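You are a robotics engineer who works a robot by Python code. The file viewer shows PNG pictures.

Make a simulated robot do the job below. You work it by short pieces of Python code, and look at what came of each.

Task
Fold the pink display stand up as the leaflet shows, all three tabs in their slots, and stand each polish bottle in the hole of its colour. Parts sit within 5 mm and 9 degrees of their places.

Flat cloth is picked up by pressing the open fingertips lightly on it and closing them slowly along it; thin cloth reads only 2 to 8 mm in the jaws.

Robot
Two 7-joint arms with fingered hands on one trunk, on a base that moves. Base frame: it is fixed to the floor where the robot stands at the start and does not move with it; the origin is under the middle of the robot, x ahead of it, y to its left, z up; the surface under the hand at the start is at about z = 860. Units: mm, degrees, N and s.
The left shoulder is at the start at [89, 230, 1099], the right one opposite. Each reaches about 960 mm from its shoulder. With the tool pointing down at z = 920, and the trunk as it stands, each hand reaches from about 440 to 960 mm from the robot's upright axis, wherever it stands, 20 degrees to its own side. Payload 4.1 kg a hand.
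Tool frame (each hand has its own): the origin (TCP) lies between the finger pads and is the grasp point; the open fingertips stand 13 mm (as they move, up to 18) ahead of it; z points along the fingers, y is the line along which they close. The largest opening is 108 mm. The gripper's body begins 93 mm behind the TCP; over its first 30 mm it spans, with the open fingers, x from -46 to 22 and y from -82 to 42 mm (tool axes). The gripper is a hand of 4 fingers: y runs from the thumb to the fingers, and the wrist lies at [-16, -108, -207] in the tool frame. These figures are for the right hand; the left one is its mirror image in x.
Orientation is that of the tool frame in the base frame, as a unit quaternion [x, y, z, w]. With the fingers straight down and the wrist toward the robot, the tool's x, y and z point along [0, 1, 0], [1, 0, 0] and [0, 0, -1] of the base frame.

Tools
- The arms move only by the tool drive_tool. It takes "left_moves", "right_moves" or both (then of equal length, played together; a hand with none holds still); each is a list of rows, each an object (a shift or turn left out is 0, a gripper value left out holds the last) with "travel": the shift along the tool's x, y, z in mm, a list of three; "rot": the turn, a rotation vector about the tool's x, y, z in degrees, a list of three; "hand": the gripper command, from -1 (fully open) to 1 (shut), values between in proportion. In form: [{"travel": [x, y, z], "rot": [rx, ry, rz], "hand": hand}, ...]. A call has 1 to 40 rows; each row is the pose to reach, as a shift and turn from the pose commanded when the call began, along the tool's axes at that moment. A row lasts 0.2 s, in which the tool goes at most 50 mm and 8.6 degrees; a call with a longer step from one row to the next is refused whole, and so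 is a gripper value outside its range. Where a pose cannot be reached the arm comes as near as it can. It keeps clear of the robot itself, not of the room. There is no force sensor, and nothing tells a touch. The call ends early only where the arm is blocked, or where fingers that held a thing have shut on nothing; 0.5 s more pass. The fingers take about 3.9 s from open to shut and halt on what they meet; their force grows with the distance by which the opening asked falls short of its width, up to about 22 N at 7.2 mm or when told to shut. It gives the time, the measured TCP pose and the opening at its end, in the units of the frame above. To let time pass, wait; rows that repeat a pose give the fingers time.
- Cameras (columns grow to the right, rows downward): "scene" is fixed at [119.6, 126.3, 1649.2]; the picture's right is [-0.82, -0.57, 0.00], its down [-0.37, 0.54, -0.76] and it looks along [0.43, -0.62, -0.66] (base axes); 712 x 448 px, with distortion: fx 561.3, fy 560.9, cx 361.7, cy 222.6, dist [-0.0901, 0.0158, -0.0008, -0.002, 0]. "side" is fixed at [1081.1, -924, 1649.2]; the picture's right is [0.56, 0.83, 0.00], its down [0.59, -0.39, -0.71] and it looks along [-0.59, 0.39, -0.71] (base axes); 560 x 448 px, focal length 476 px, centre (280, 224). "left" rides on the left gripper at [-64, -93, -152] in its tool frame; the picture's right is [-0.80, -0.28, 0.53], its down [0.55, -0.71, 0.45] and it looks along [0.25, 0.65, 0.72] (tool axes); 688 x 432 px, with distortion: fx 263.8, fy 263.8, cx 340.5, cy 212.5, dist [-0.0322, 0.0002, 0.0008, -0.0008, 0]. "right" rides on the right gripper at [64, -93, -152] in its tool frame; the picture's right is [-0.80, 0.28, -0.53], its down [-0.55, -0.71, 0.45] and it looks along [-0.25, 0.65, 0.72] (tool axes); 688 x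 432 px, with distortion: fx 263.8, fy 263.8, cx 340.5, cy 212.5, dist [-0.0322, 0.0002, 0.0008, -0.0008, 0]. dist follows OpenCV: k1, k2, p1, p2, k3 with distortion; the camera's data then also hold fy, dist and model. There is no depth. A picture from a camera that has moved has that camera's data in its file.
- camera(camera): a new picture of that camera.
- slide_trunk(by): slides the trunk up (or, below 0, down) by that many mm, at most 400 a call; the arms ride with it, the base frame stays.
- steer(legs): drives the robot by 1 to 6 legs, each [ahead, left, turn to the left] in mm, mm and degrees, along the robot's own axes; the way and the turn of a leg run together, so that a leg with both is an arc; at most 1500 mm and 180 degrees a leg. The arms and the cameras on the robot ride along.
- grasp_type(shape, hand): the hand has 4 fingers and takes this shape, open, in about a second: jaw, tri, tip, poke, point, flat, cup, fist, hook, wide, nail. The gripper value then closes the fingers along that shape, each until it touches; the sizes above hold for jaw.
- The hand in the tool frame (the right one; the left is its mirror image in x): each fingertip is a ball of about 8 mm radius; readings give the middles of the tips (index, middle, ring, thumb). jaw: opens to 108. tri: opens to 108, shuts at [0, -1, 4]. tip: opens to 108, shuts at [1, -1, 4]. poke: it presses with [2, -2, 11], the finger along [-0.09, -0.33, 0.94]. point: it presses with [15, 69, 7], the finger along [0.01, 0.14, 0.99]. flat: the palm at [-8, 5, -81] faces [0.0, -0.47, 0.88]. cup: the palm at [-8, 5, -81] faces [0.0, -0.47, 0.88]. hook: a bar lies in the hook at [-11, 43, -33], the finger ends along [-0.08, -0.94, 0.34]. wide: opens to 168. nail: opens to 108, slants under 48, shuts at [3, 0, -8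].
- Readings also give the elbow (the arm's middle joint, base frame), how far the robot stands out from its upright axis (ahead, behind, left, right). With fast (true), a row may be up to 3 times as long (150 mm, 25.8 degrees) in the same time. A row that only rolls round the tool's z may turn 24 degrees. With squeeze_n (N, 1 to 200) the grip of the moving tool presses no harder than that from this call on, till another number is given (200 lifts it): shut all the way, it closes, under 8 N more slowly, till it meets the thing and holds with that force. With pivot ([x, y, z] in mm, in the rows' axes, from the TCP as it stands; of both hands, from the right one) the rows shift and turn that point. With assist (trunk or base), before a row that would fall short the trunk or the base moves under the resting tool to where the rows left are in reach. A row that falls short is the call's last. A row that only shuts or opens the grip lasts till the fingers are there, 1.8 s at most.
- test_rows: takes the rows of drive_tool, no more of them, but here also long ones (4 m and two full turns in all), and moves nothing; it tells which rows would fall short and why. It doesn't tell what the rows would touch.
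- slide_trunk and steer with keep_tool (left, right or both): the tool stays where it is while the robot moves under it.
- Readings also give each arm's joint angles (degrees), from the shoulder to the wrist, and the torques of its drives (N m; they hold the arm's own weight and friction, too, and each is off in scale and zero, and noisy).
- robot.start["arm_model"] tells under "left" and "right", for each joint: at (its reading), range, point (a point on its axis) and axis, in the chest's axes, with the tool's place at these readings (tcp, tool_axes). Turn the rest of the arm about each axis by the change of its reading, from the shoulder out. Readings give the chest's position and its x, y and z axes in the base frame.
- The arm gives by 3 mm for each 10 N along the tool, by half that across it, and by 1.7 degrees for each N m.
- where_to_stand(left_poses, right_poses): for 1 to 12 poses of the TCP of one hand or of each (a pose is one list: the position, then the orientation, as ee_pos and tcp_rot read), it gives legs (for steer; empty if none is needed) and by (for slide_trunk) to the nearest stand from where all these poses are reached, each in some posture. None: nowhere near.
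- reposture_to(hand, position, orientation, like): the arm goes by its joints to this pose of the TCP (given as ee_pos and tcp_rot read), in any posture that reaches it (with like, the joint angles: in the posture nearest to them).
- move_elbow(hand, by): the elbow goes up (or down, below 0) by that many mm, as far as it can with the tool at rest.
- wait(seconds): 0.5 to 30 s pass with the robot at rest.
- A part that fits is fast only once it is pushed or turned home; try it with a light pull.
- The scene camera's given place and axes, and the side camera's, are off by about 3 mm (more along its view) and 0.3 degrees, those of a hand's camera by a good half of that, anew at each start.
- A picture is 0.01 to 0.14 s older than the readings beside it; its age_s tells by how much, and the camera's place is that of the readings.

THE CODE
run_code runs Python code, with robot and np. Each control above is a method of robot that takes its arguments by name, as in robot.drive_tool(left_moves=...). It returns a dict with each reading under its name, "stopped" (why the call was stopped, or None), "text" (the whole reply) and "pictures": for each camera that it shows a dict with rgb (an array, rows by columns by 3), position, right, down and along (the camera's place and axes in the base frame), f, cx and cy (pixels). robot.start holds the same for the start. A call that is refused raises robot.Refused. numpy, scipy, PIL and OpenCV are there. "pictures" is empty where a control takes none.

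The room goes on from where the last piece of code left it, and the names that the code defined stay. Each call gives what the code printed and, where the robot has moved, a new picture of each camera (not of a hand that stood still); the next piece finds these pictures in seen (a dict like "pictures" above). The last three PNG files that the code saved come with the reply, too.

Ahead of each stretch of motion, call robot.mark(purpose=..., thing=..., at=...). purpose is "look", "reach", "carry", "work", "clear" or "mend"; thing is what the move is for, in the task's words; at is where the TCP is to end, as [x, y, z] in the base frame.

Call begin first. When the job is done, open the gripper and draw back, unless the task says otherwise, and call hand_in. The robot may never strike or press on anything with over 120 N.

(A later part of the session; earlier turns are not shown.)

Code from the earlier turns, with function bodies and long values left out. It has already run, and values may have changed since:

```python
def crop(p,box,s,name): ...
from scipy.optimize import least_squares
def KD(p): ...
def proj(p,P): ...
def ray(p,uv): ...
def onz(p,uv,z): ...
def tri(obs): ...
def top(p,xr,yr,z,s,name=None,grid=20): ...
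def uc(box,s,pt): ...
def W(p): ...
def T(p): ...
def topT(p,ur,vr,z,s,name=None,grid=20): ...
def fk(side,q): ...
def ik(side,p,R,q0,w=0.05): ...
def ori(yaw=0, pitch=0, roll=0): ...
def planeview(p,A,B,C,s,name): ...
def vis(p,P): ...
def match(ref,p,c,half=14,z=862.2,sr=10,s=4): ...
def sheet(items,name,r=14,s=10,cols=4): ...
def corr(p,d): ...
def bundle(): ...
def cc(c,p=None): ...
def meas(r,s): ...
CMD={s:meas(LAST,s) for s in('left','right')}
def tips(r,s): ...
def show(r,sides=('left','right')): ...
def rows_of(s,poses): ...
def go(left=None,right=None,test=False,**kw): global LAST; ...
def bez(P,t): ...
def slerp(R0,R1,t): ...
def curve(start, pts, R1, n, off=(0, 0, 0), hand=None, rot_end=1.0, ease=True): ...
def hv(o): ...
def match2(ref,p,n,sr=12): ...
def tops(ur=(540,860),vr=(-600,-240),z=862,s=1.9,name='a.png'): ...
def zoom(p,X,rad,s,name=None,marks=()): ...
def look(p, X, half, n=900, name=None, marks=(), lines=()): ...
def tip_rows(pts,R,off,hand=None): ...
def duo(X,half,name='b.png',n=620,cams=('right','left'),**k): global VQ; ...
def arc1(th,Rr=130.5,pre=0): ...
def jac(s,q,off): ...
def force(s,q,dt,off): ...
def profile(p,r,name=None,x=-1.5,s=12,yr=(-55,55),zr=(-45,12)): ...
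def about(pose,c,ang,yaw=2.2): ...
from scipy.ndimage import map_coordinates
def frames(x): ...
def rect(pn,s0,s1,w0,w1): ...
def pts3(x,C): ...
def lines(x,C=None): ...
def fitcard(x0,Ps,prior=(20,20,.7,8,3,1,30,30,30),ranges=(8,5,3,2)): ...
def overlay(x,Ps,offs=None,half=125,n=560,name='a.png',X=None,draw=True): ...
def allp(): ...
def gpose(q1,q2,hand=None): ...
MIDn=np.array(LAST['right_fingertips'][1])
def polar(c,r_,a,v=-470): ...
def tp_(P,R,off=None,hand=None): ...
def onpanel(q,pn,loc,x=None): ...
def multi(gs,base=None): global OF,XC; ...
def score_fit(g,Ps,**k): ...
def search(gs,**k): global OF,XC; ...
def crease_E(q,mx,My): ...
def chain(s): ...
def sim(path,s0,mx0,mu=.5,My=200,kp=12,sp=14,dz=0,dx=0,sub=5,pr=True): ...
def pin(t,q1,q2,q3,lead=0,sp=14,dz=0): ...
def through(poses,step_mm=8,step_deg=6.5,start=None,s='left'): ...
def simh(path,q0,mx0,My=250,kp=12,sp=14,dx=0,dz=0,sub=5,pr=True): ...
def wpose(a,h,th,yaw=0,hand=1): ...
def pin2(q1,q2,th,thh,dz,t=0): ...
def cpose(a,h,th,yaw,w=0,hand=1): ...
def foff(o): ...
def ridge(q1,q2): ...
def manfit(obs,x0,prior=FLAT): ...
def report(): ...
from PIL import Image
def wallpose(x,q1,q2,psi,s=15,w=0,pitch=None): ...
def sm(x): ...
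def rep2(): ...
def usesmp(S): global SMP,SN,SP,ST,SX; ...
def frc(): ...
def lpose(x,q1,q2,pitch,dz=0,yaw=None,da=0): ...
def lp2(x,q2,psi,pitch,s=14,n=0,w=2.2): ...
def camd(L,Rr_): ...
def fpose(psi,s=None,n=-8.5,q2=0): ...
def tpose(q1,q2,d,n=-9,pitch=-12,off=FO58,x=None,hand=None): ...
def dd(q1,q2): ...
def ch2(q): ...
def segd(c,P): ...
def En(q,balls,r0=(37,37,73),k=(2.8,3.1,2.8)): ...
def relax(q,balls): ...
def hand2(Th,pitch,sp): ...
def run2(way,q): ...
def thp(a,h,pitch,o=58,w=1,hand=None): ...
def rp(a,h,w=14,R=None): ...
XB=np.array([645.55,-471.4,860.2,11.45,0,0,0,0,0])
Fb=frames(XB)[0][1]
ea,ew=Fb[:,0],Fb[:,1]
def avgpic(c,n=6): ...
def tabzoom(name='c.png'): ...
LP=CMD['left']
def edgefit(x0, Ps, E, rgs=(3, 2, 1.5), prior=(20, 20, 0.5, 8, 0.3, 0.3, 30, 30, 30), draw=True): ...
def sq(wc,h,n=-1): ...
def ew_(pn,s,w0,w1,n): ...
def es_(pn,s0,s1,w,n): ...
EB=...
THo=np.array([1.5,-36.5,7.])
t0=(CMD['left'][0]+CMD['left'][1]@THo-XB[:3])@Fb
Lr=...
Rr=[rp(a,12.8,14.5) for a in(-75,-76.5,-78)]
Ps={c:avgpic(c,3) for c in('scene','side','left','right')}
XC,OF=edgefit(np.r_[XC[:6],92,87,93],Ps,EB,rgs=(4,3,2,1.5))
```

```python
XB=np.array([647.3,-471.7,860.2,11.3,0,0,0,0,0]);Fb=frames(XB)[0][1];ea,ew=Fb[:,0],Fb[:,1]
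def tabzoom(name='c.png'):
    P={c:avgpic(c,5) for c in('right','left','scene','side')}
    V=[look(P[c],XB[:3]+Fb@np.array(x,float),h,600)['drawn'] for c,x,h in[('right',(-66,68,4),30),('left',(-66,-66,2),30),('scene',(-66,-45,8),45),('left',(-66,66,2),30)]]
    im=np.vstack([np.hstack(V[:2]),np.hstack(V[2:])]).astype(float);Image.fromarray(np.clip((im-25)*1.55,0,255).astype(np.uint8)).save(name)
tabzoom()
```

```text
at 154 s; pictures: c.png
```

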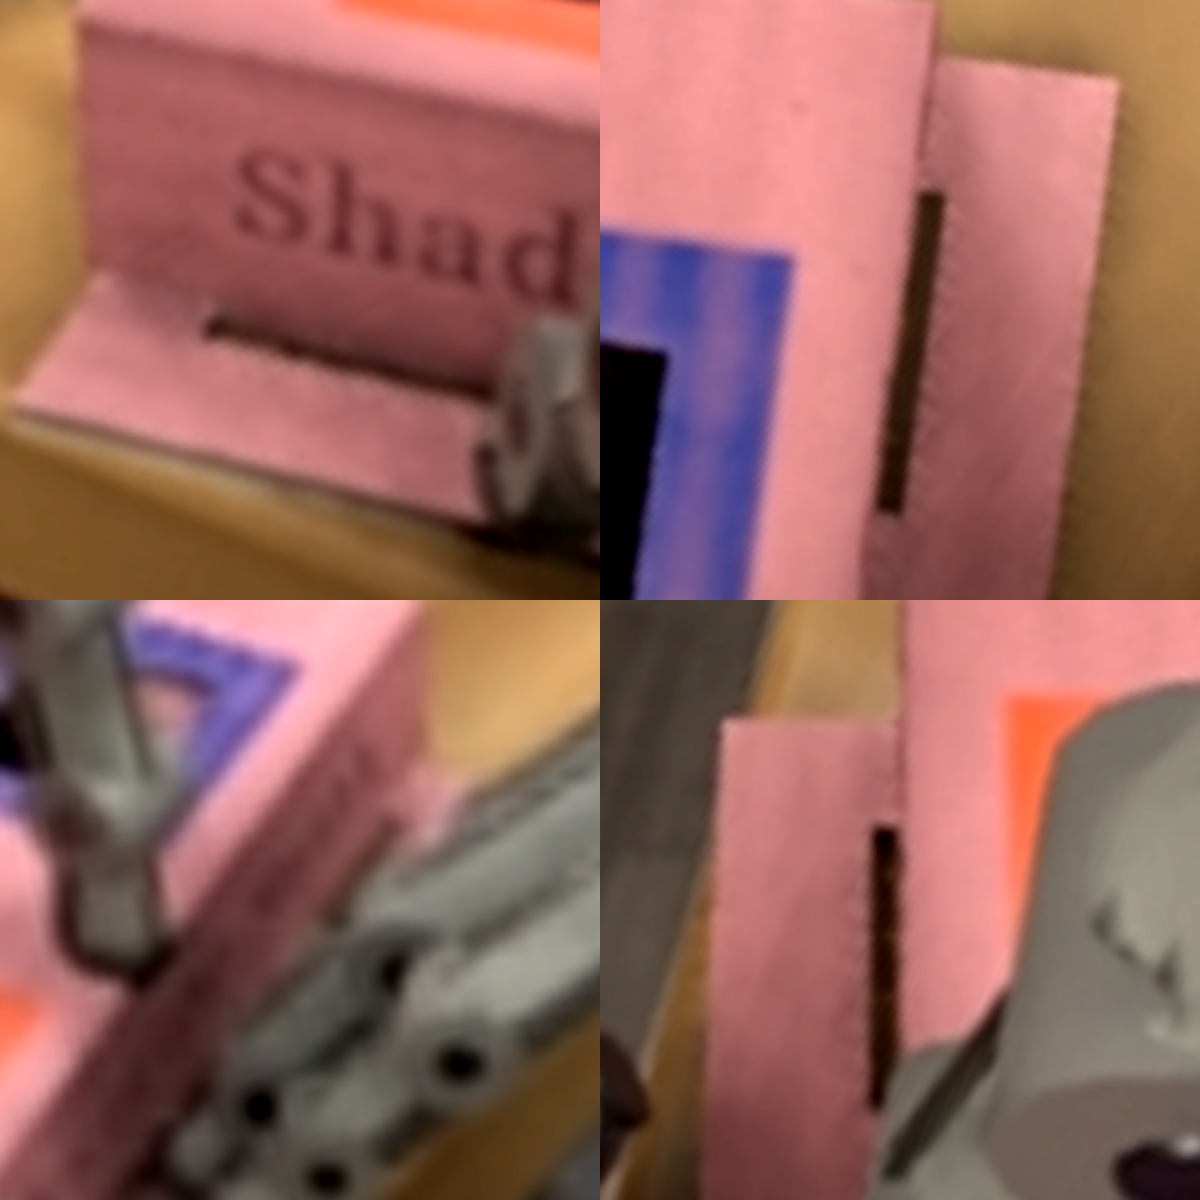

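```python
t0=(CMD['left'][0]+CMD['left'][1]@THo-XB[:3])@Fb;r0=(CMD['right'][0]+CMD['right'][1]@MIDn-XB[:3])@Fb;print(t0,r0)
Lr=[thp(t0[0]-da,t0[2]+dh,-16,59,w=t0[1]) for da,dh in[(1.2,2.5),(2.4,5),(3.2,6.5),(3.8,7.6),(4.2,8.4),(4.5,9),(4.7,9.4)]]
Rr=[rp(r0[0]+d,12.8,r0[1]) for d in(1,2,3)]
robot.mark(purpose='mend',thing='pink display stand: let the tabs find the slots',at=W(Lr[-1][0]).tolist())
r=go(left=Lr,right=Rr);frc()
Ps={c:avgpic(c,3) for c in('scene','side','left','right')}
XC,OF=edgefit(np.r_[XC[:6],90,88,91],Ps,EB,rgs=(4,3,2,1.5));report();tabzoom()
```

```text
[-59.81   2.24  27.  ] [-79.69  14.93  12.8 ]
t 154.6 stopped stopped in row 1 (left hand): the held thing left the tool; the commanded pose is now the measured one
left tcp [ 624.3  -475.02  897.1 ] err [0. 0. 0.] rot err [0. 0. 0.] open 55.5
  tips tool [[-10.4, 39.8, 4.2], [10.0, 40.2, 5.3], [27.0, -8.2, -59.4], [1.5, -30.2, 2.2]]
  tips [[662.2, -478.1, 880.9], [658.3, -458.1, 879.6], [629.3, -446.3, 956.0], [595.2, -479.3, 904.3]]
  q [104.4, 38.9, -97.7, 75.7, -85.5, 73.3, -98.8] tau [21.64, 6.15, 8.94, -1.77, 0.64, -0.05, 0.22] elbow [ 472. -162. 1212.]
right tcp [ 461.63 -523.11  869.3 ] err [0. 0. 0.] rot err [0. 0. 0.] open 0.0
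  tips tool [[13.1, 104.3, -25.7], [-10.8, 113.8, -21.6], [-34.4, 105.3, -26.0], [13.7, 53.4, -30.0]]
  tips [[547.5, -458.5, 882.1], [566.6, -473.1, 872.0], [572.5, -497.8, 872.7], [505.8, -485.8, 893.6]]
  q [56.2, 44.4, -45.3, 129.8, 69.6, -83.2, 45.1] tau [20.93, 6.91, 7.32, 1.16, -1.11, 0.52, -0.12] elbow [ 251. -880.  953.]
left [0.8 0.7 3.6]
right [ 1.7  2.  -5.1]
card [ 649.6  -472.73  860.73   11.19    0.24    0.16   91.7    86.31  100.96] {'side': [0.6, 0.2, -0.2], 'scene': [0.0, 0.1, -0.1], 'left': [-0.7, -1.8, 2.7], 'right': [-2.8, -0.3, 0.9]} [[-0.9, 31.0], [-67.4, 33.3], [-62.2, 0.2]]
right [[-97.3, 33.8, 21.7], [-81.4, 15.8, 11.6], [-80.4, -9.6, 12.4], [-143.4, 15.2, 33.4]]
left [[11.4, -7.7, 20.1], [11.4, 12.7, 18.8], [-14.4, 30.2, 95.3], [-54.5, 4.3, 43.8]]
chain [[-84.5, 0.0], [0.0, 0.0], [-0.9, 31.0], [-67.4, 33.3], [-62.2, 0.2]]
at 155 s; pictures: scene, side, a.png, c.png
```

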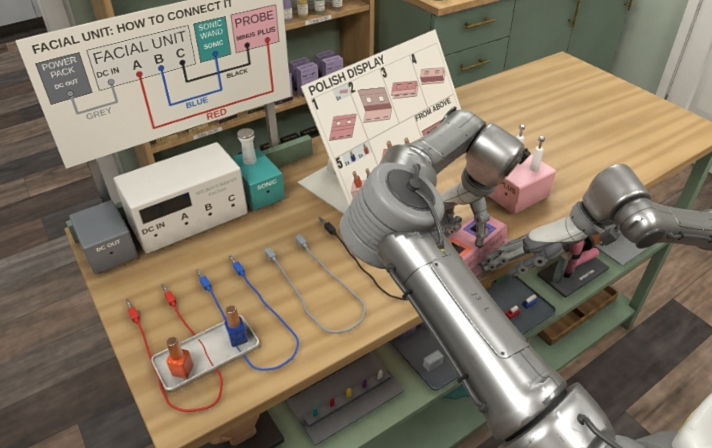

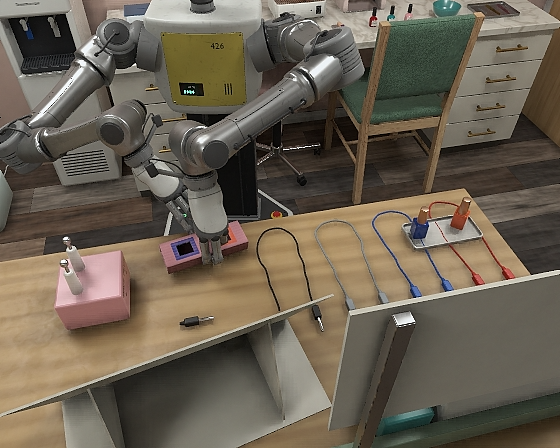

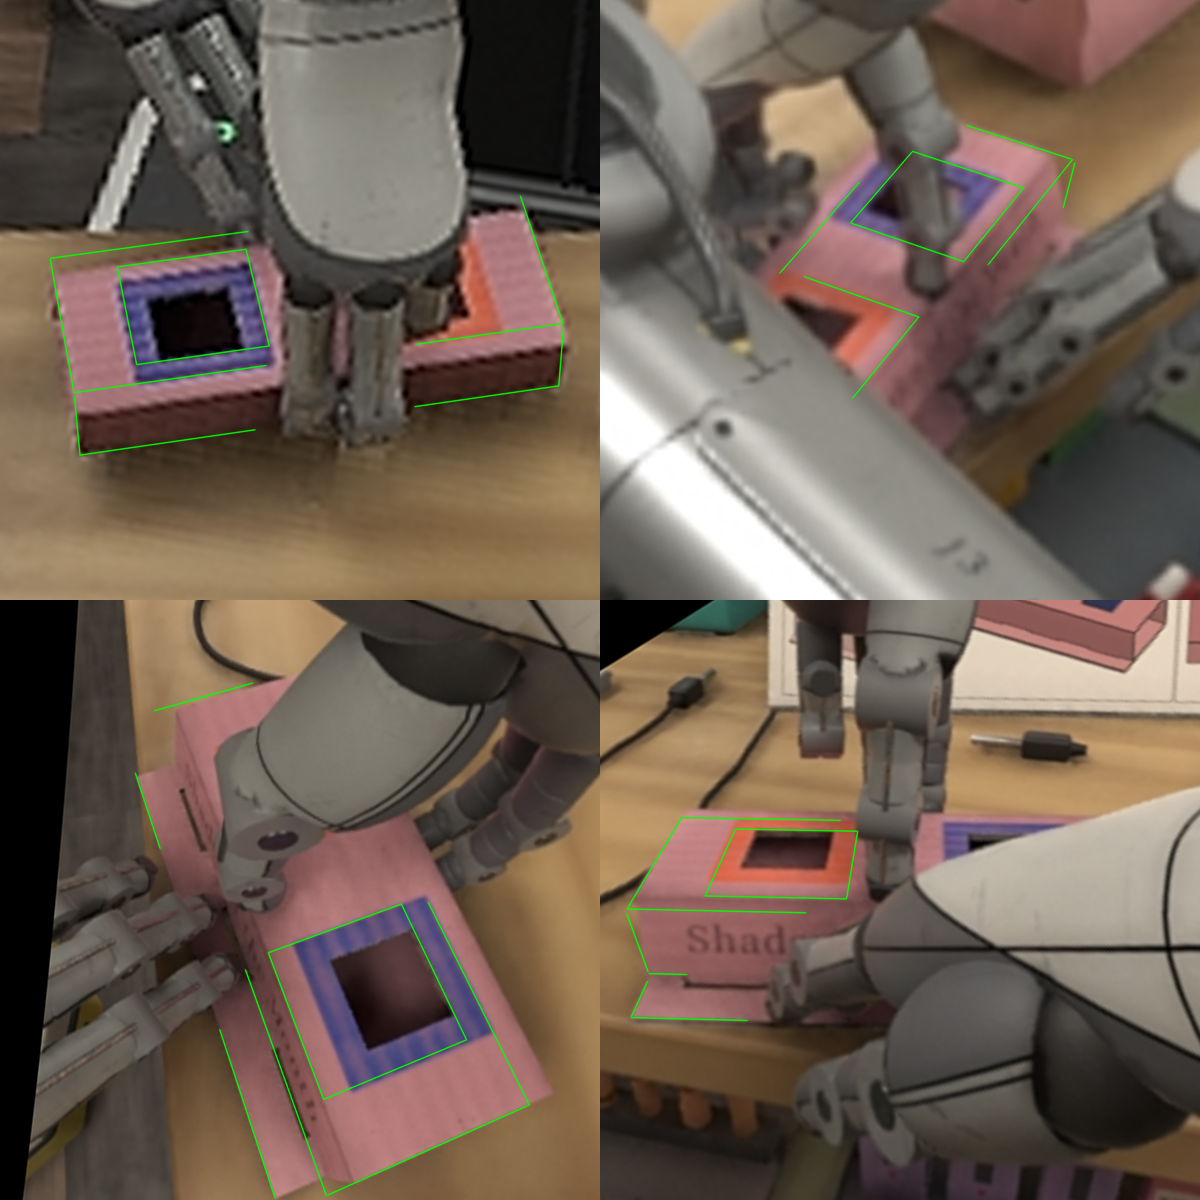

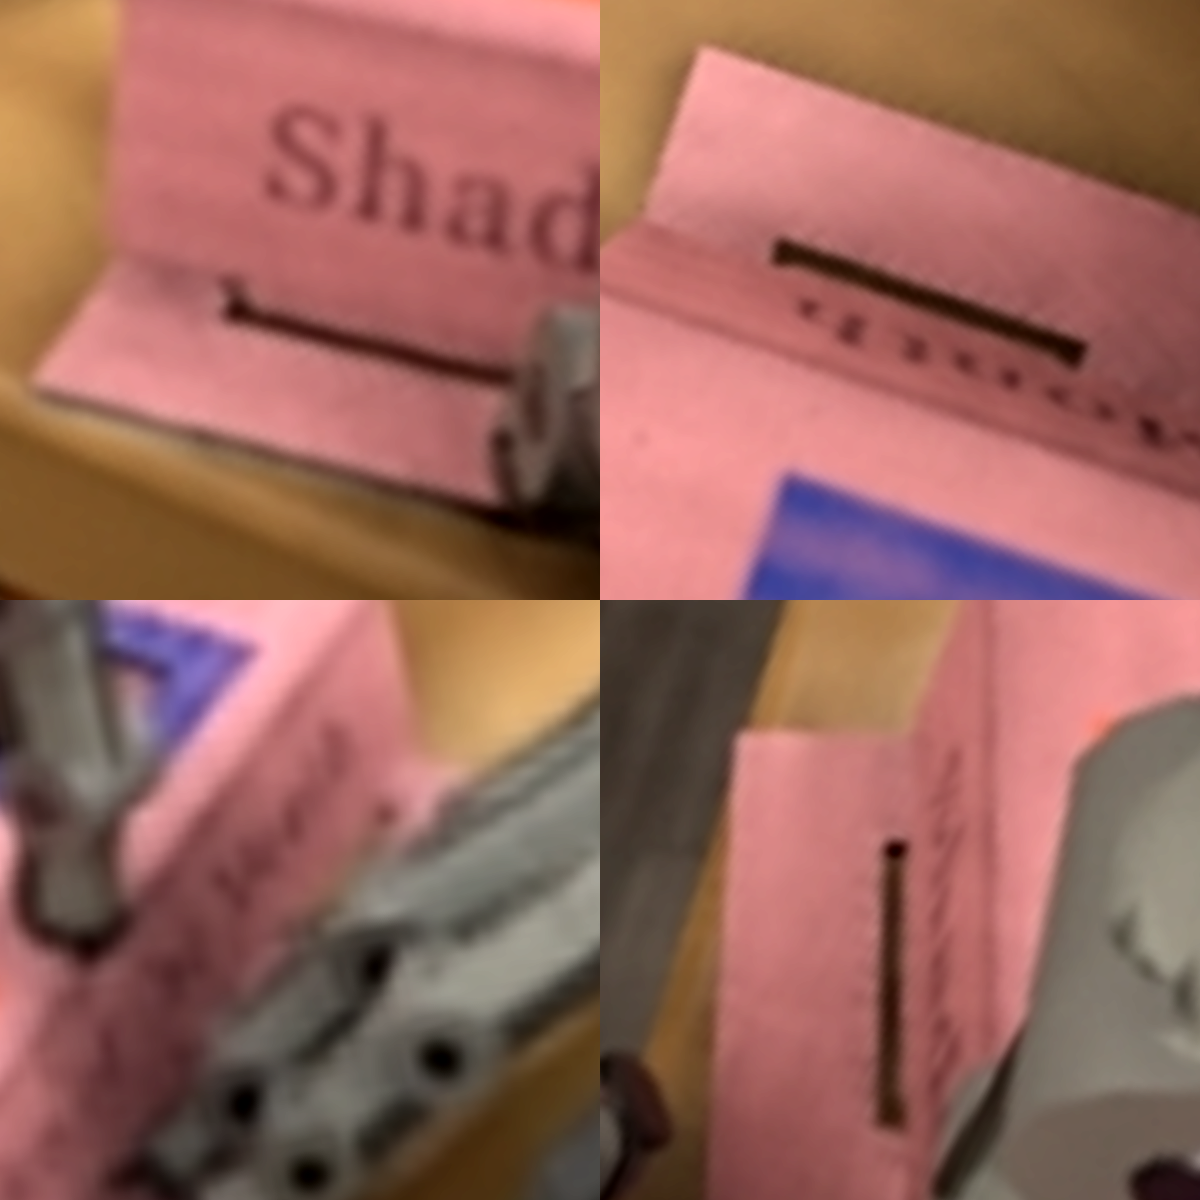

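```python
EB['left']=EB['left']+[es_(0,-84,-70,-90,1)]
XC,OF=edgefit(np.r_[XB[:6],75,102,79],Ps,EB,rgs=(4,3,2,1.5));report()
print(r['text'][:1500])
```

```text
card [ 649.67 -473.01  860.79   11.25    0.45   -0.25   74.97  102.44   82.31] {'side': [0.6, 0.2, -0.1], 'scene': [-0.1, 0.1, -0.2], 'left': [-0.8, -1.6, 2.7], 'right': [-2.7, 0.2, 1.5]} [[8.0, 29.9], [-58.4, 32.9], [-64.4, -0.0]]
right [[-97.2, 34.1, 22.2], [-81.4, 16.1, 11.9], [-80.4, -9.3, 12.6], [-143.3, 15.4, 34.0]]
left [[11.4, -7.6, 20.0], [11.5, 12.8, 18.8], [-14.0, 29.8, 95.5], [-54.3, 4.3, 44.0]]
chain [[-84.5, 0.0], [0.0, 0.0], [8.0, 29.9], [-58.4, 32.9], [-64.4, -0.0]]
clock: 154.6
left_ee_pos: [412.6, -667.2, 897.1]
left_tcp_rot: [0.755, 0.636, -0.102, -0.118]
left_opening: 55.5
left_shape: tri
left_fingertips: [[-10.4, 39.8, 4.2], [10.0, 40.2, 5.3], [27.0, -8.2, -59.4], [1.5, -30.2, 2.2]]
left_joint angles: [104.4, 38.9, -97.7, 75.7, -85.5, 73.3, -98.8]
left_joint torques: [21.64, 6.15, 8.94, -1.77, 0.64, -0.05, 0.22]
left_elbow: [382.2, -320.7, 1212.2]
right_ee_pos: [243.5, -653.8, 869.3]
right_tcp_rot: [0.631, 0.766, 0.009, -0.123]
right_opening: 0.0
right_shape: flat
right_fingertips: [[13.1, 104.3, -25.7], [-10.8, 113.8, -21.6], [-34.4, 105.3, -26.0], [13.7, 53.4, -30.0]]
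right_joint angles: [56.2, 44.4, -45.3, 129.8, 69.6, -83.2, 45.1]
right_joint torques: [20.93, 6.91, 7.32, 1.16, -1.11, 0.52, -0.12]
right_elbow: [-81.0, -912.0, 952.8]
left joints allow a turn about the tool's z of: [60.0, -80.0]
right joints allow a turn about the tool's z of: [120.0, -100.0]
trunk travel left (down, up): [-575.0, 365.0]
robot x, y, heading: [-163.6, -331.5, -33.4]
stands out: [740.0, 289.0, 395.0, 515.0]
chest position: [-159.7, -335.2, 1069.5]
chest axes: [[0.8322, -0.5544, -0.0045], [0.5544, 0.8322, 0.0003], [0.0036, -0.0028, 1.0]]
stopped in row 1 (left hand): the held thing left the tool; the commanded pose is now the measured one
at 155 s; pictures: a.png
```

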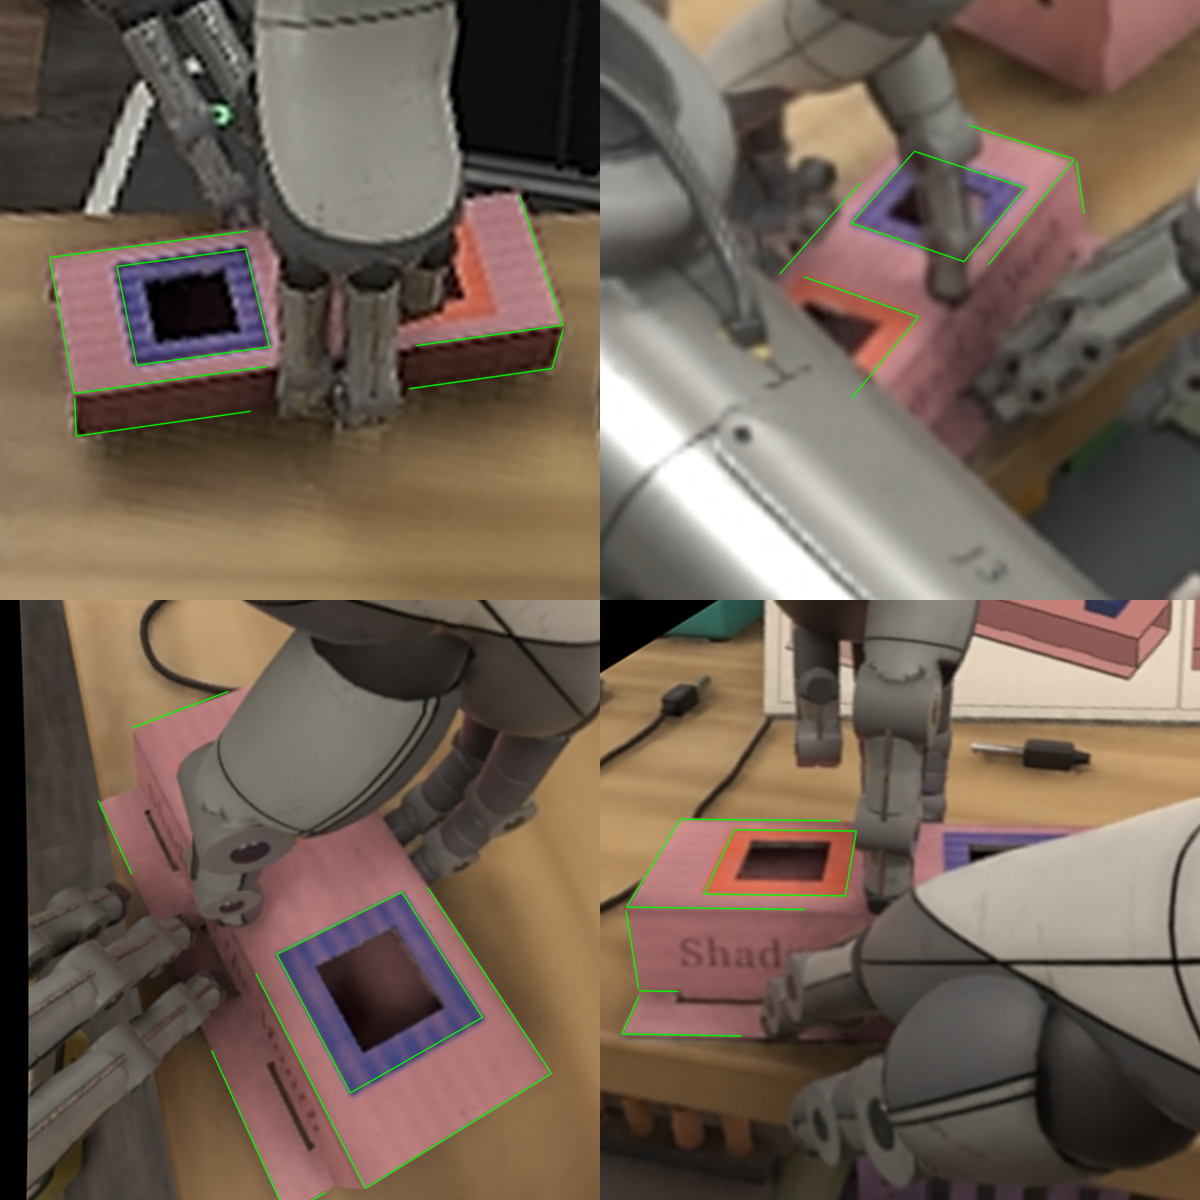

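```python
XB=np.array([649.7,-473,860.2,11.25,0,0,0,0,0]);Fb=frames(XB)[0][1];ea,ew=Fb[:,0],Fb[:,1]
p,R=CMD['left'];pr,Rr_=CMD['right']
Lr=[(p+[0,0,-.25*k],R,hv(63)) for k in range(1,5)]
Rr=[(pr+ea*.9*k+[0,0,.2*k],Rr_,None) for k in range(1,5)]
robot.mark(purpose='mend',thing='pink display stand: let the tabs find the slots',at=W(Lr[-1][0]).tolist())
r=go(left=Lr,right=Rr);frc()
def boxfit(gs=((90,88,91),(82,96,85),(98,80,98))):
    global Ps,XC,OF
    import io,contextlib
    Ps={c:avgpic(c,3) for c in('scene','side','left','right')}
    # start from the blue frame's centre in the side picture
    p=Ps['side'];V=look(p,onpanel([90,88,90],2,(33.3,-41.7,-1),XB),45,180);im=V['rgb'].astype(int);m=(im[...,2]>im[...,0]+12)&(im[...,2]>im[...,1]+25)
    ys,xs=np.nonzero(m);c=T(onz(V,np.array([xs.mean(),ys.mean()]),893.5));a=(c-XB[:3])@ea+33.3;q1=np.degrees(np.arccos(np.clip(a/31,-1,1)));print('guess q1',round(q1,1))
    XC,OF=edgefit(np.r_[XB[:6],q1,178-q1,q1+2],Ps,EB,rgs=(4,3,2,1.5));report();tabzoom()
boxfit()
```

```text
t 156.7 stopped None
left tcp [ 625.27 -476.15  894.4 ] err [ 0.97 -1.13 -1.7 ] rot err [ 0.05 -0.42  0.09] open 67.5
  tips tool [[-8.5, 39.1, 4.1], [8.8, 39.6, 3.6], [27.0, -8.2, -59.4], [4.4, -41.8, 2.5]]
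  tips [[662.3, -477.5, 878.7], [659.5, -460.4, 879.0], [629.8, -447.4, 953.4], [584.6, -479.8, 904.6]]
  q [104.4, 38.9, -98.0, 76.2, -86.1, 73.0, -98.1] tau [22.72, 6.18, 9.79, -2.39, 0.56, -0.06, 0.2] elbow [ 472. -162. 1212.]
right tcp [ 465.35 -521.36  871.  ] err [0.19 1.05 0.9 ] rot err [-0.13 -0.08  0.17] open 0.0
  tips tool [[13.1, 104.3, -25.7], [-11.2, 114.5, -19.3], [-34.6, 104.3, -26.4], [13.7, 53.4, -30.0]]
  tips [[551.0, -456.5, 883.8], [570.4, -470.7, 871.3], [575.5, -496.5, 875.0], [509.4, -483.8, 895.3]]
  q [56.5, 44.1, -45.4, 129.2, 69.6, -83.2, 44.9] tau [21.71, 6.03, 7.23, 0.48, -1.04, 0.75, -0.05] elbow [ 256. -880.  953.]
left [0.5 0.5 1.4]
right [ 0.3  0.1 -4.1]
guess q1 78.3
card [ 650.97 -470.    860.85   12.43    0.47   -0.16   83.51   93.86   83.18] {'side': [0.5, 0.2, 0.0], 'scene': [-0.1, -0.0, -0.1], 'left': [-0.6, -1.1, 1.7], 'right': [-2.0, 0.2, 1.0]} [[3.5, 30.8], [-62.9, 33.9], [-68.4, 0.8]]
right [[-94.5, 34.7, 23.8], [-78.7, 16.6, 11.2], [-79.3, -9.6, 14.8], [-140.9, 16.9, 35.6]]
left [[9.6, -9.8, 17.8], [10.6, 7.5, 18.1], [-15.1, 26.3, 92.7], [-66.6, 4.6, 44.3]]
chain [[-84.5, 0.0], [0.0, 0.0], [3.5, 30.8], [-62.9, 33.9], [-68.4, 0.8]]
at 157 s; pictures: scene, right, left, side, a.png, c.png
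```

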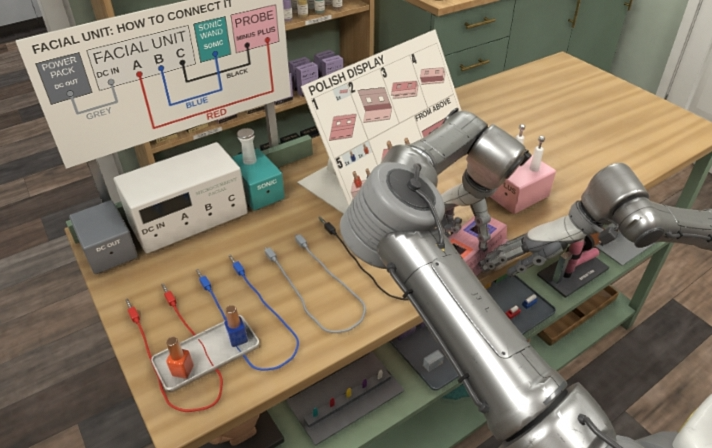

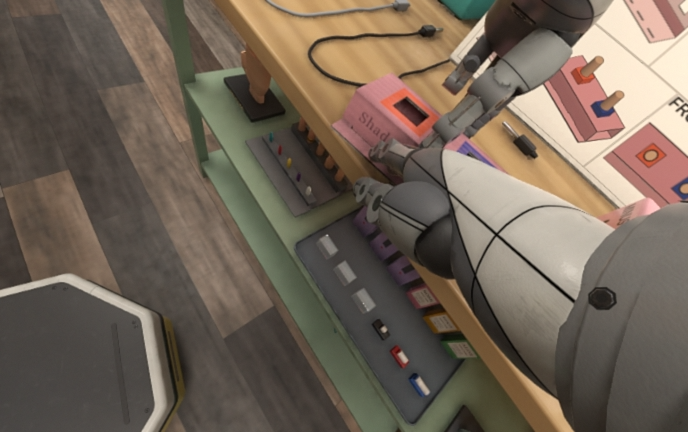

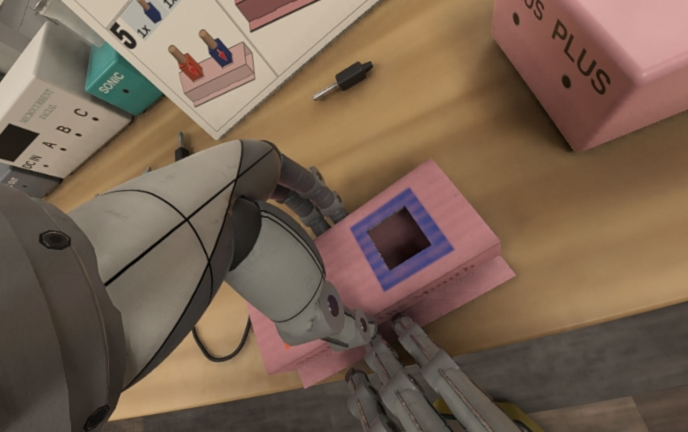

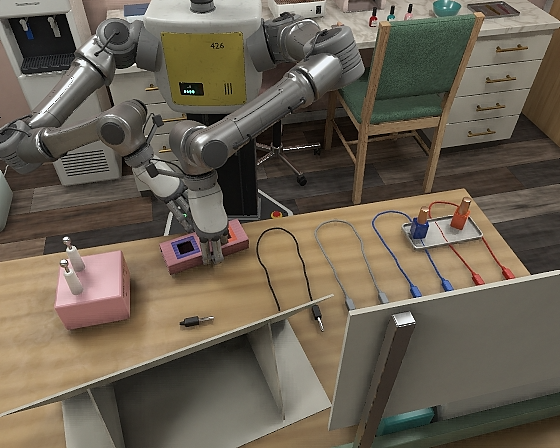

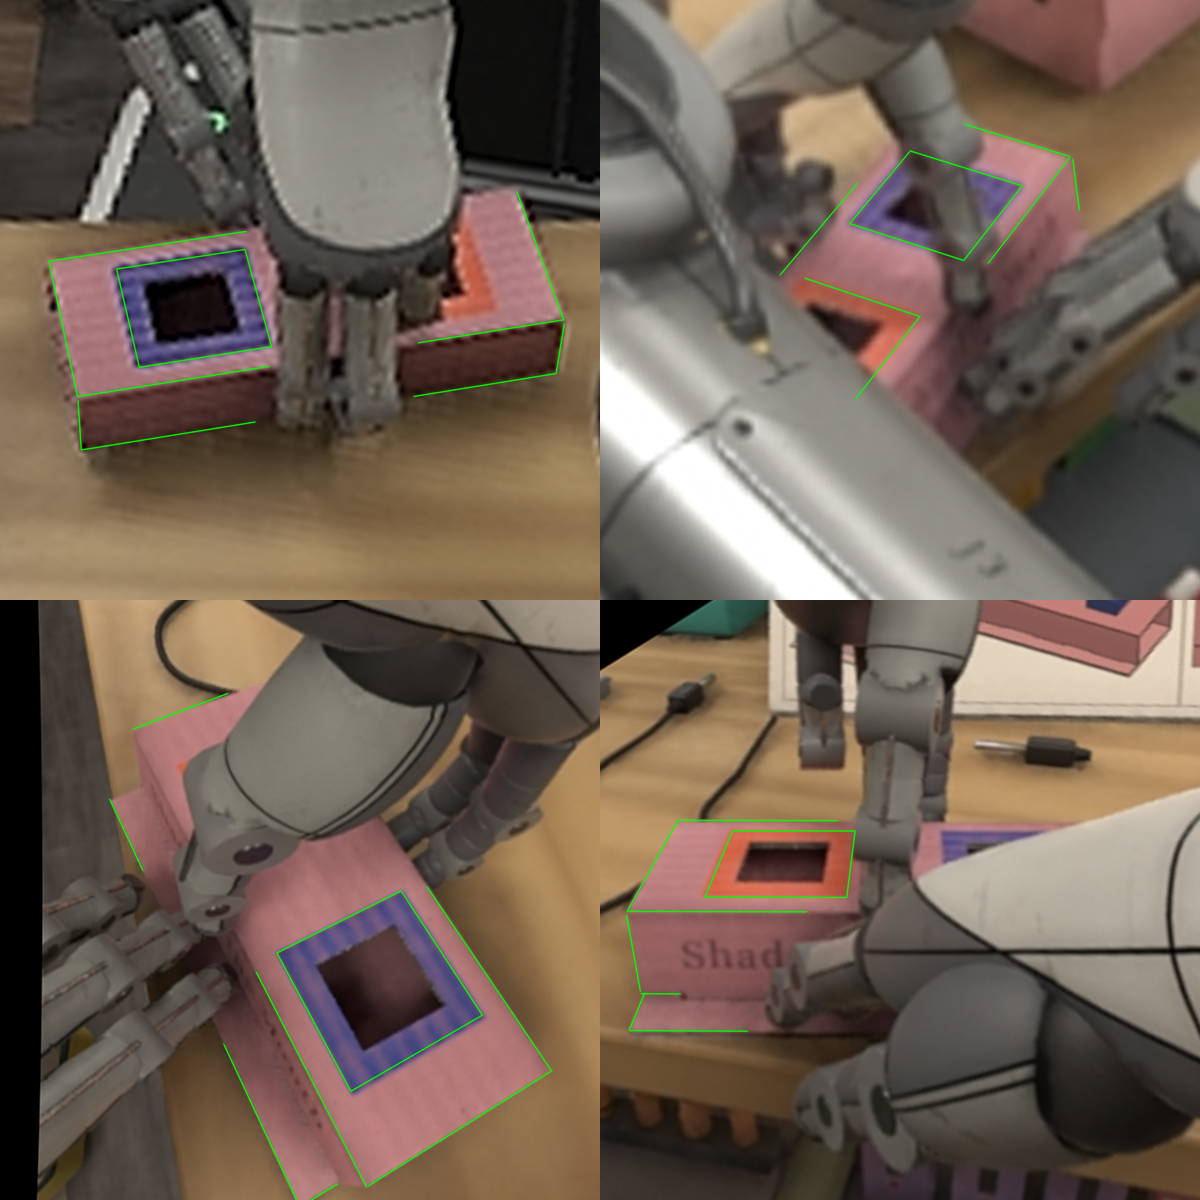

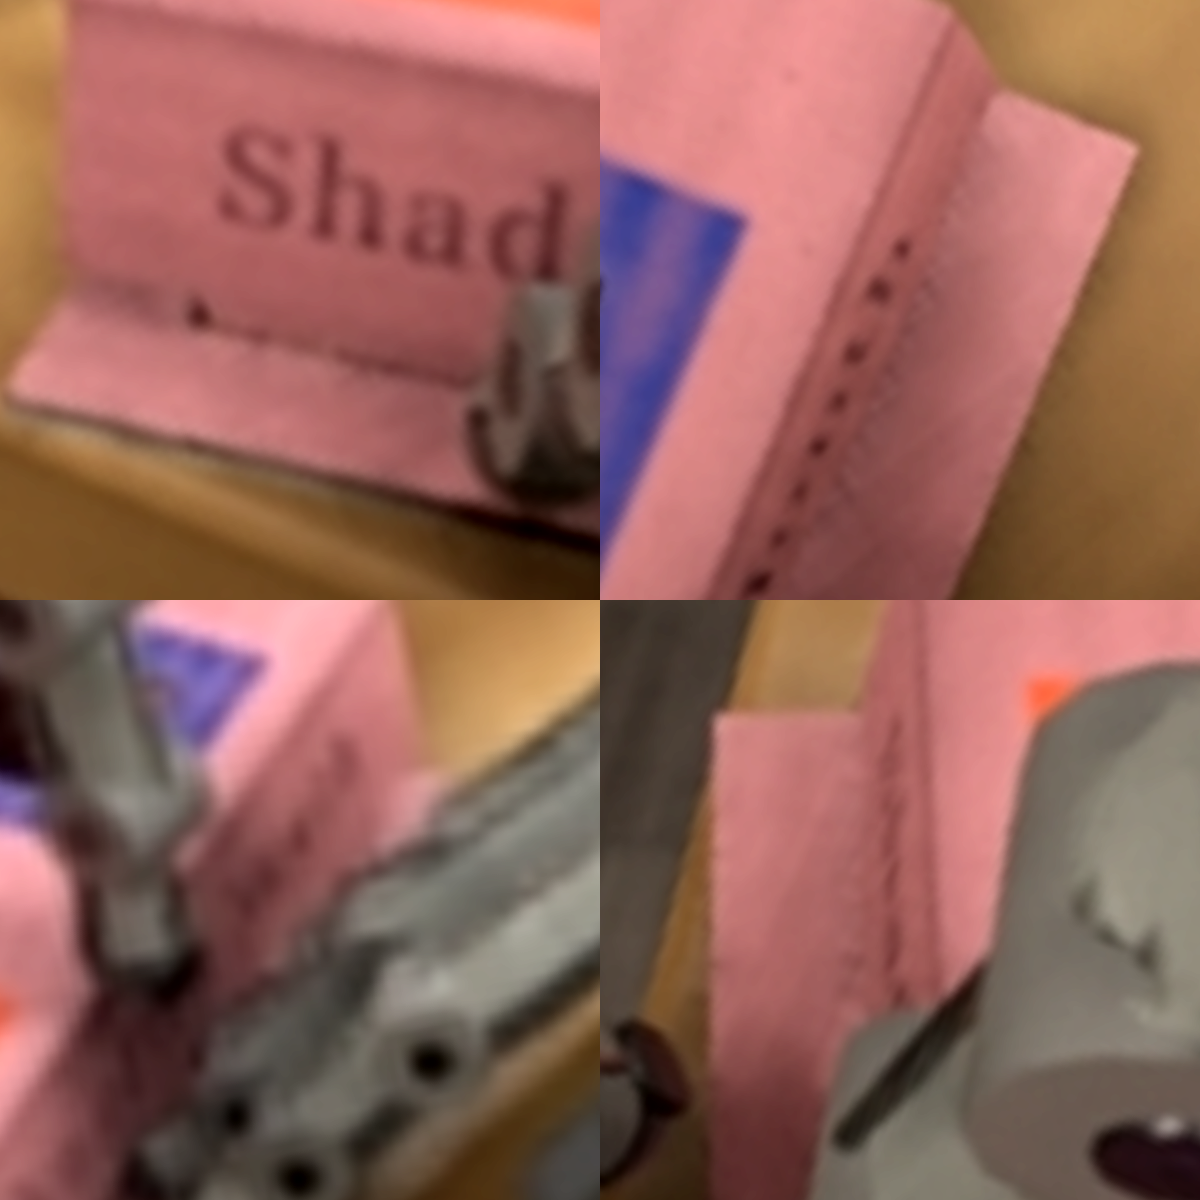

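```python
XB=np.array([650.9,-470.1,860.2,12.4,0,0,0,0,0]);Fb=frames(XB)[0][1];ea,ew=Fb[:,0],Fb[:,1]
p,R=CMD['left'];print(((p+R@np.array([1.5,-39.5,7])-XB[:3])@Fb).round(1),np.degrees(np.arcsin(R[2,1])))
r0=(CMD['right'][0]+CMD['right'][1]@MIDn-XB[:3])@Fb;print(r0)
def thp(a,h,pitch,o=58,w=1,hand=None,yaw=11.6):
    R=ori(yaw,pitch);return (XB[:3]+Fb@np.array([a,w,h])-R@np.array([1.5,-7-o/2,7.]),R,hand)
Lr=[thp(-64.5,40.3,-17,62,2,hv(58)),thp(-61,40,-16,58,2,hv(54)),thp(-58,39.8,-15,54,2,hv(50)),thp(-55,39.5,-14,50,2,hv(50))]
print([((l[0]-p)@Fb).round(1).tolist() for l in Lr])
pr,Rr_=CMD['right'];Rr=[(pr-ea*k,Rr_,None) for k in(1,2,3)]
robot.mark(purpose='mend',thing='pink display stand: thumb back onto the top',at=W(Lr[-1][0]).tolist())
r=go(left=Lr,right=Rr);frc();boxfit()
```

```text
[-66.7   3.2  41.4] -17.955535305900646
[-78.08  14.87  11.87]
[[0.9, -0.9, -0.0], [2.5, -0.9, 0.9], [3.7, -0.9, 1.9], [4.8, -0.9, 2.7]]
t 158.7 stopped None
left tcp [ 629.55 -476.97  897.7 ] err [ 0.42 -2.13 -1.05] rot err [ 0.1  -0.03  0.15] open 44.6
  tips tool [[-9.8, 28.8, 3.2], [9.1, 28.8, 4.8], [27.0, -6.8, -65.9], [3.0, -32.5, 1.9]]
  tips [[658.1, -481.0, 887.6], [653.9, -462.6, 886.1], [633.2, -448.8, 963.3], [597.6, -480.6, 903.7]]
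  q [105.8, 38.5, -98.9, 77.5, -88.9, 72.7, -95.2] tau [22.14, 5.92, 8.87, -1.79, 0.4, -0.07, 0.26] elbow [ 470. -165. 1220.]
right tcp [ 461.1  -522.57  869.1 ] err [-1.13  0.49 -1.  ] rot err [-0.14 -0.07  0.01] open 0.0
  tips tool [[13.1, 104.3, -25.7], [-11.0, 115.0, -23.1], [-34.6, 104.3, -26.4], [13.7, 53.4, -30.0]]
  tips [[546.9, -457.9, 881.8], [567.5, -472.1, 873.0], [571.3, -498.0, 873.1], [505.3, -485.2, 893.3]]
  q [56.1, 44.5, -45.3, 130.0, 69.5, -83.2, 45.3] tau [21.19, 5.82, 7.22, 0.71, -1.02, 0.49, -0.01] elbow [ 252. -881.  956.]
left [-0.1  0.4  3.6]
right [ 0.9  1.1 -4.1]
guess q1 91.3
card [ 646.74 -471.82  860.74   11.67    0.17    0.01   85.65   94.7   118.98] {'side': [0.6, 0.2, -0.1], 'scene': [-0.1, -0.0, -0.0], 'left': [0.2, -0.5, 2.3], 'right': [-3.3, -0.9, 0.5]} [[2.4, 30.9], [-64.1, 30.5], [-47.7, 1.3]]
right [[-94.9, 33.8, 21.4], [-77.6, 15.7, 12.5], [-79.1, -10.4, 12.6], [-141.1, 15.6, 33.0]]
left [[9.4, -11.3, 26.9], [9.0, 7.6, 25.3], [-8.3, 25.4, 102.6], [-49.8, 1.4, 43.1]]
chain [[-84.5, 0.0], [0.0, 0.0], [2.4, 30.9], [-64.1, 30.5], [-47.7, 1.3]]
at 159 s; pictures: scene, right, left, side, a.png, c.png
```

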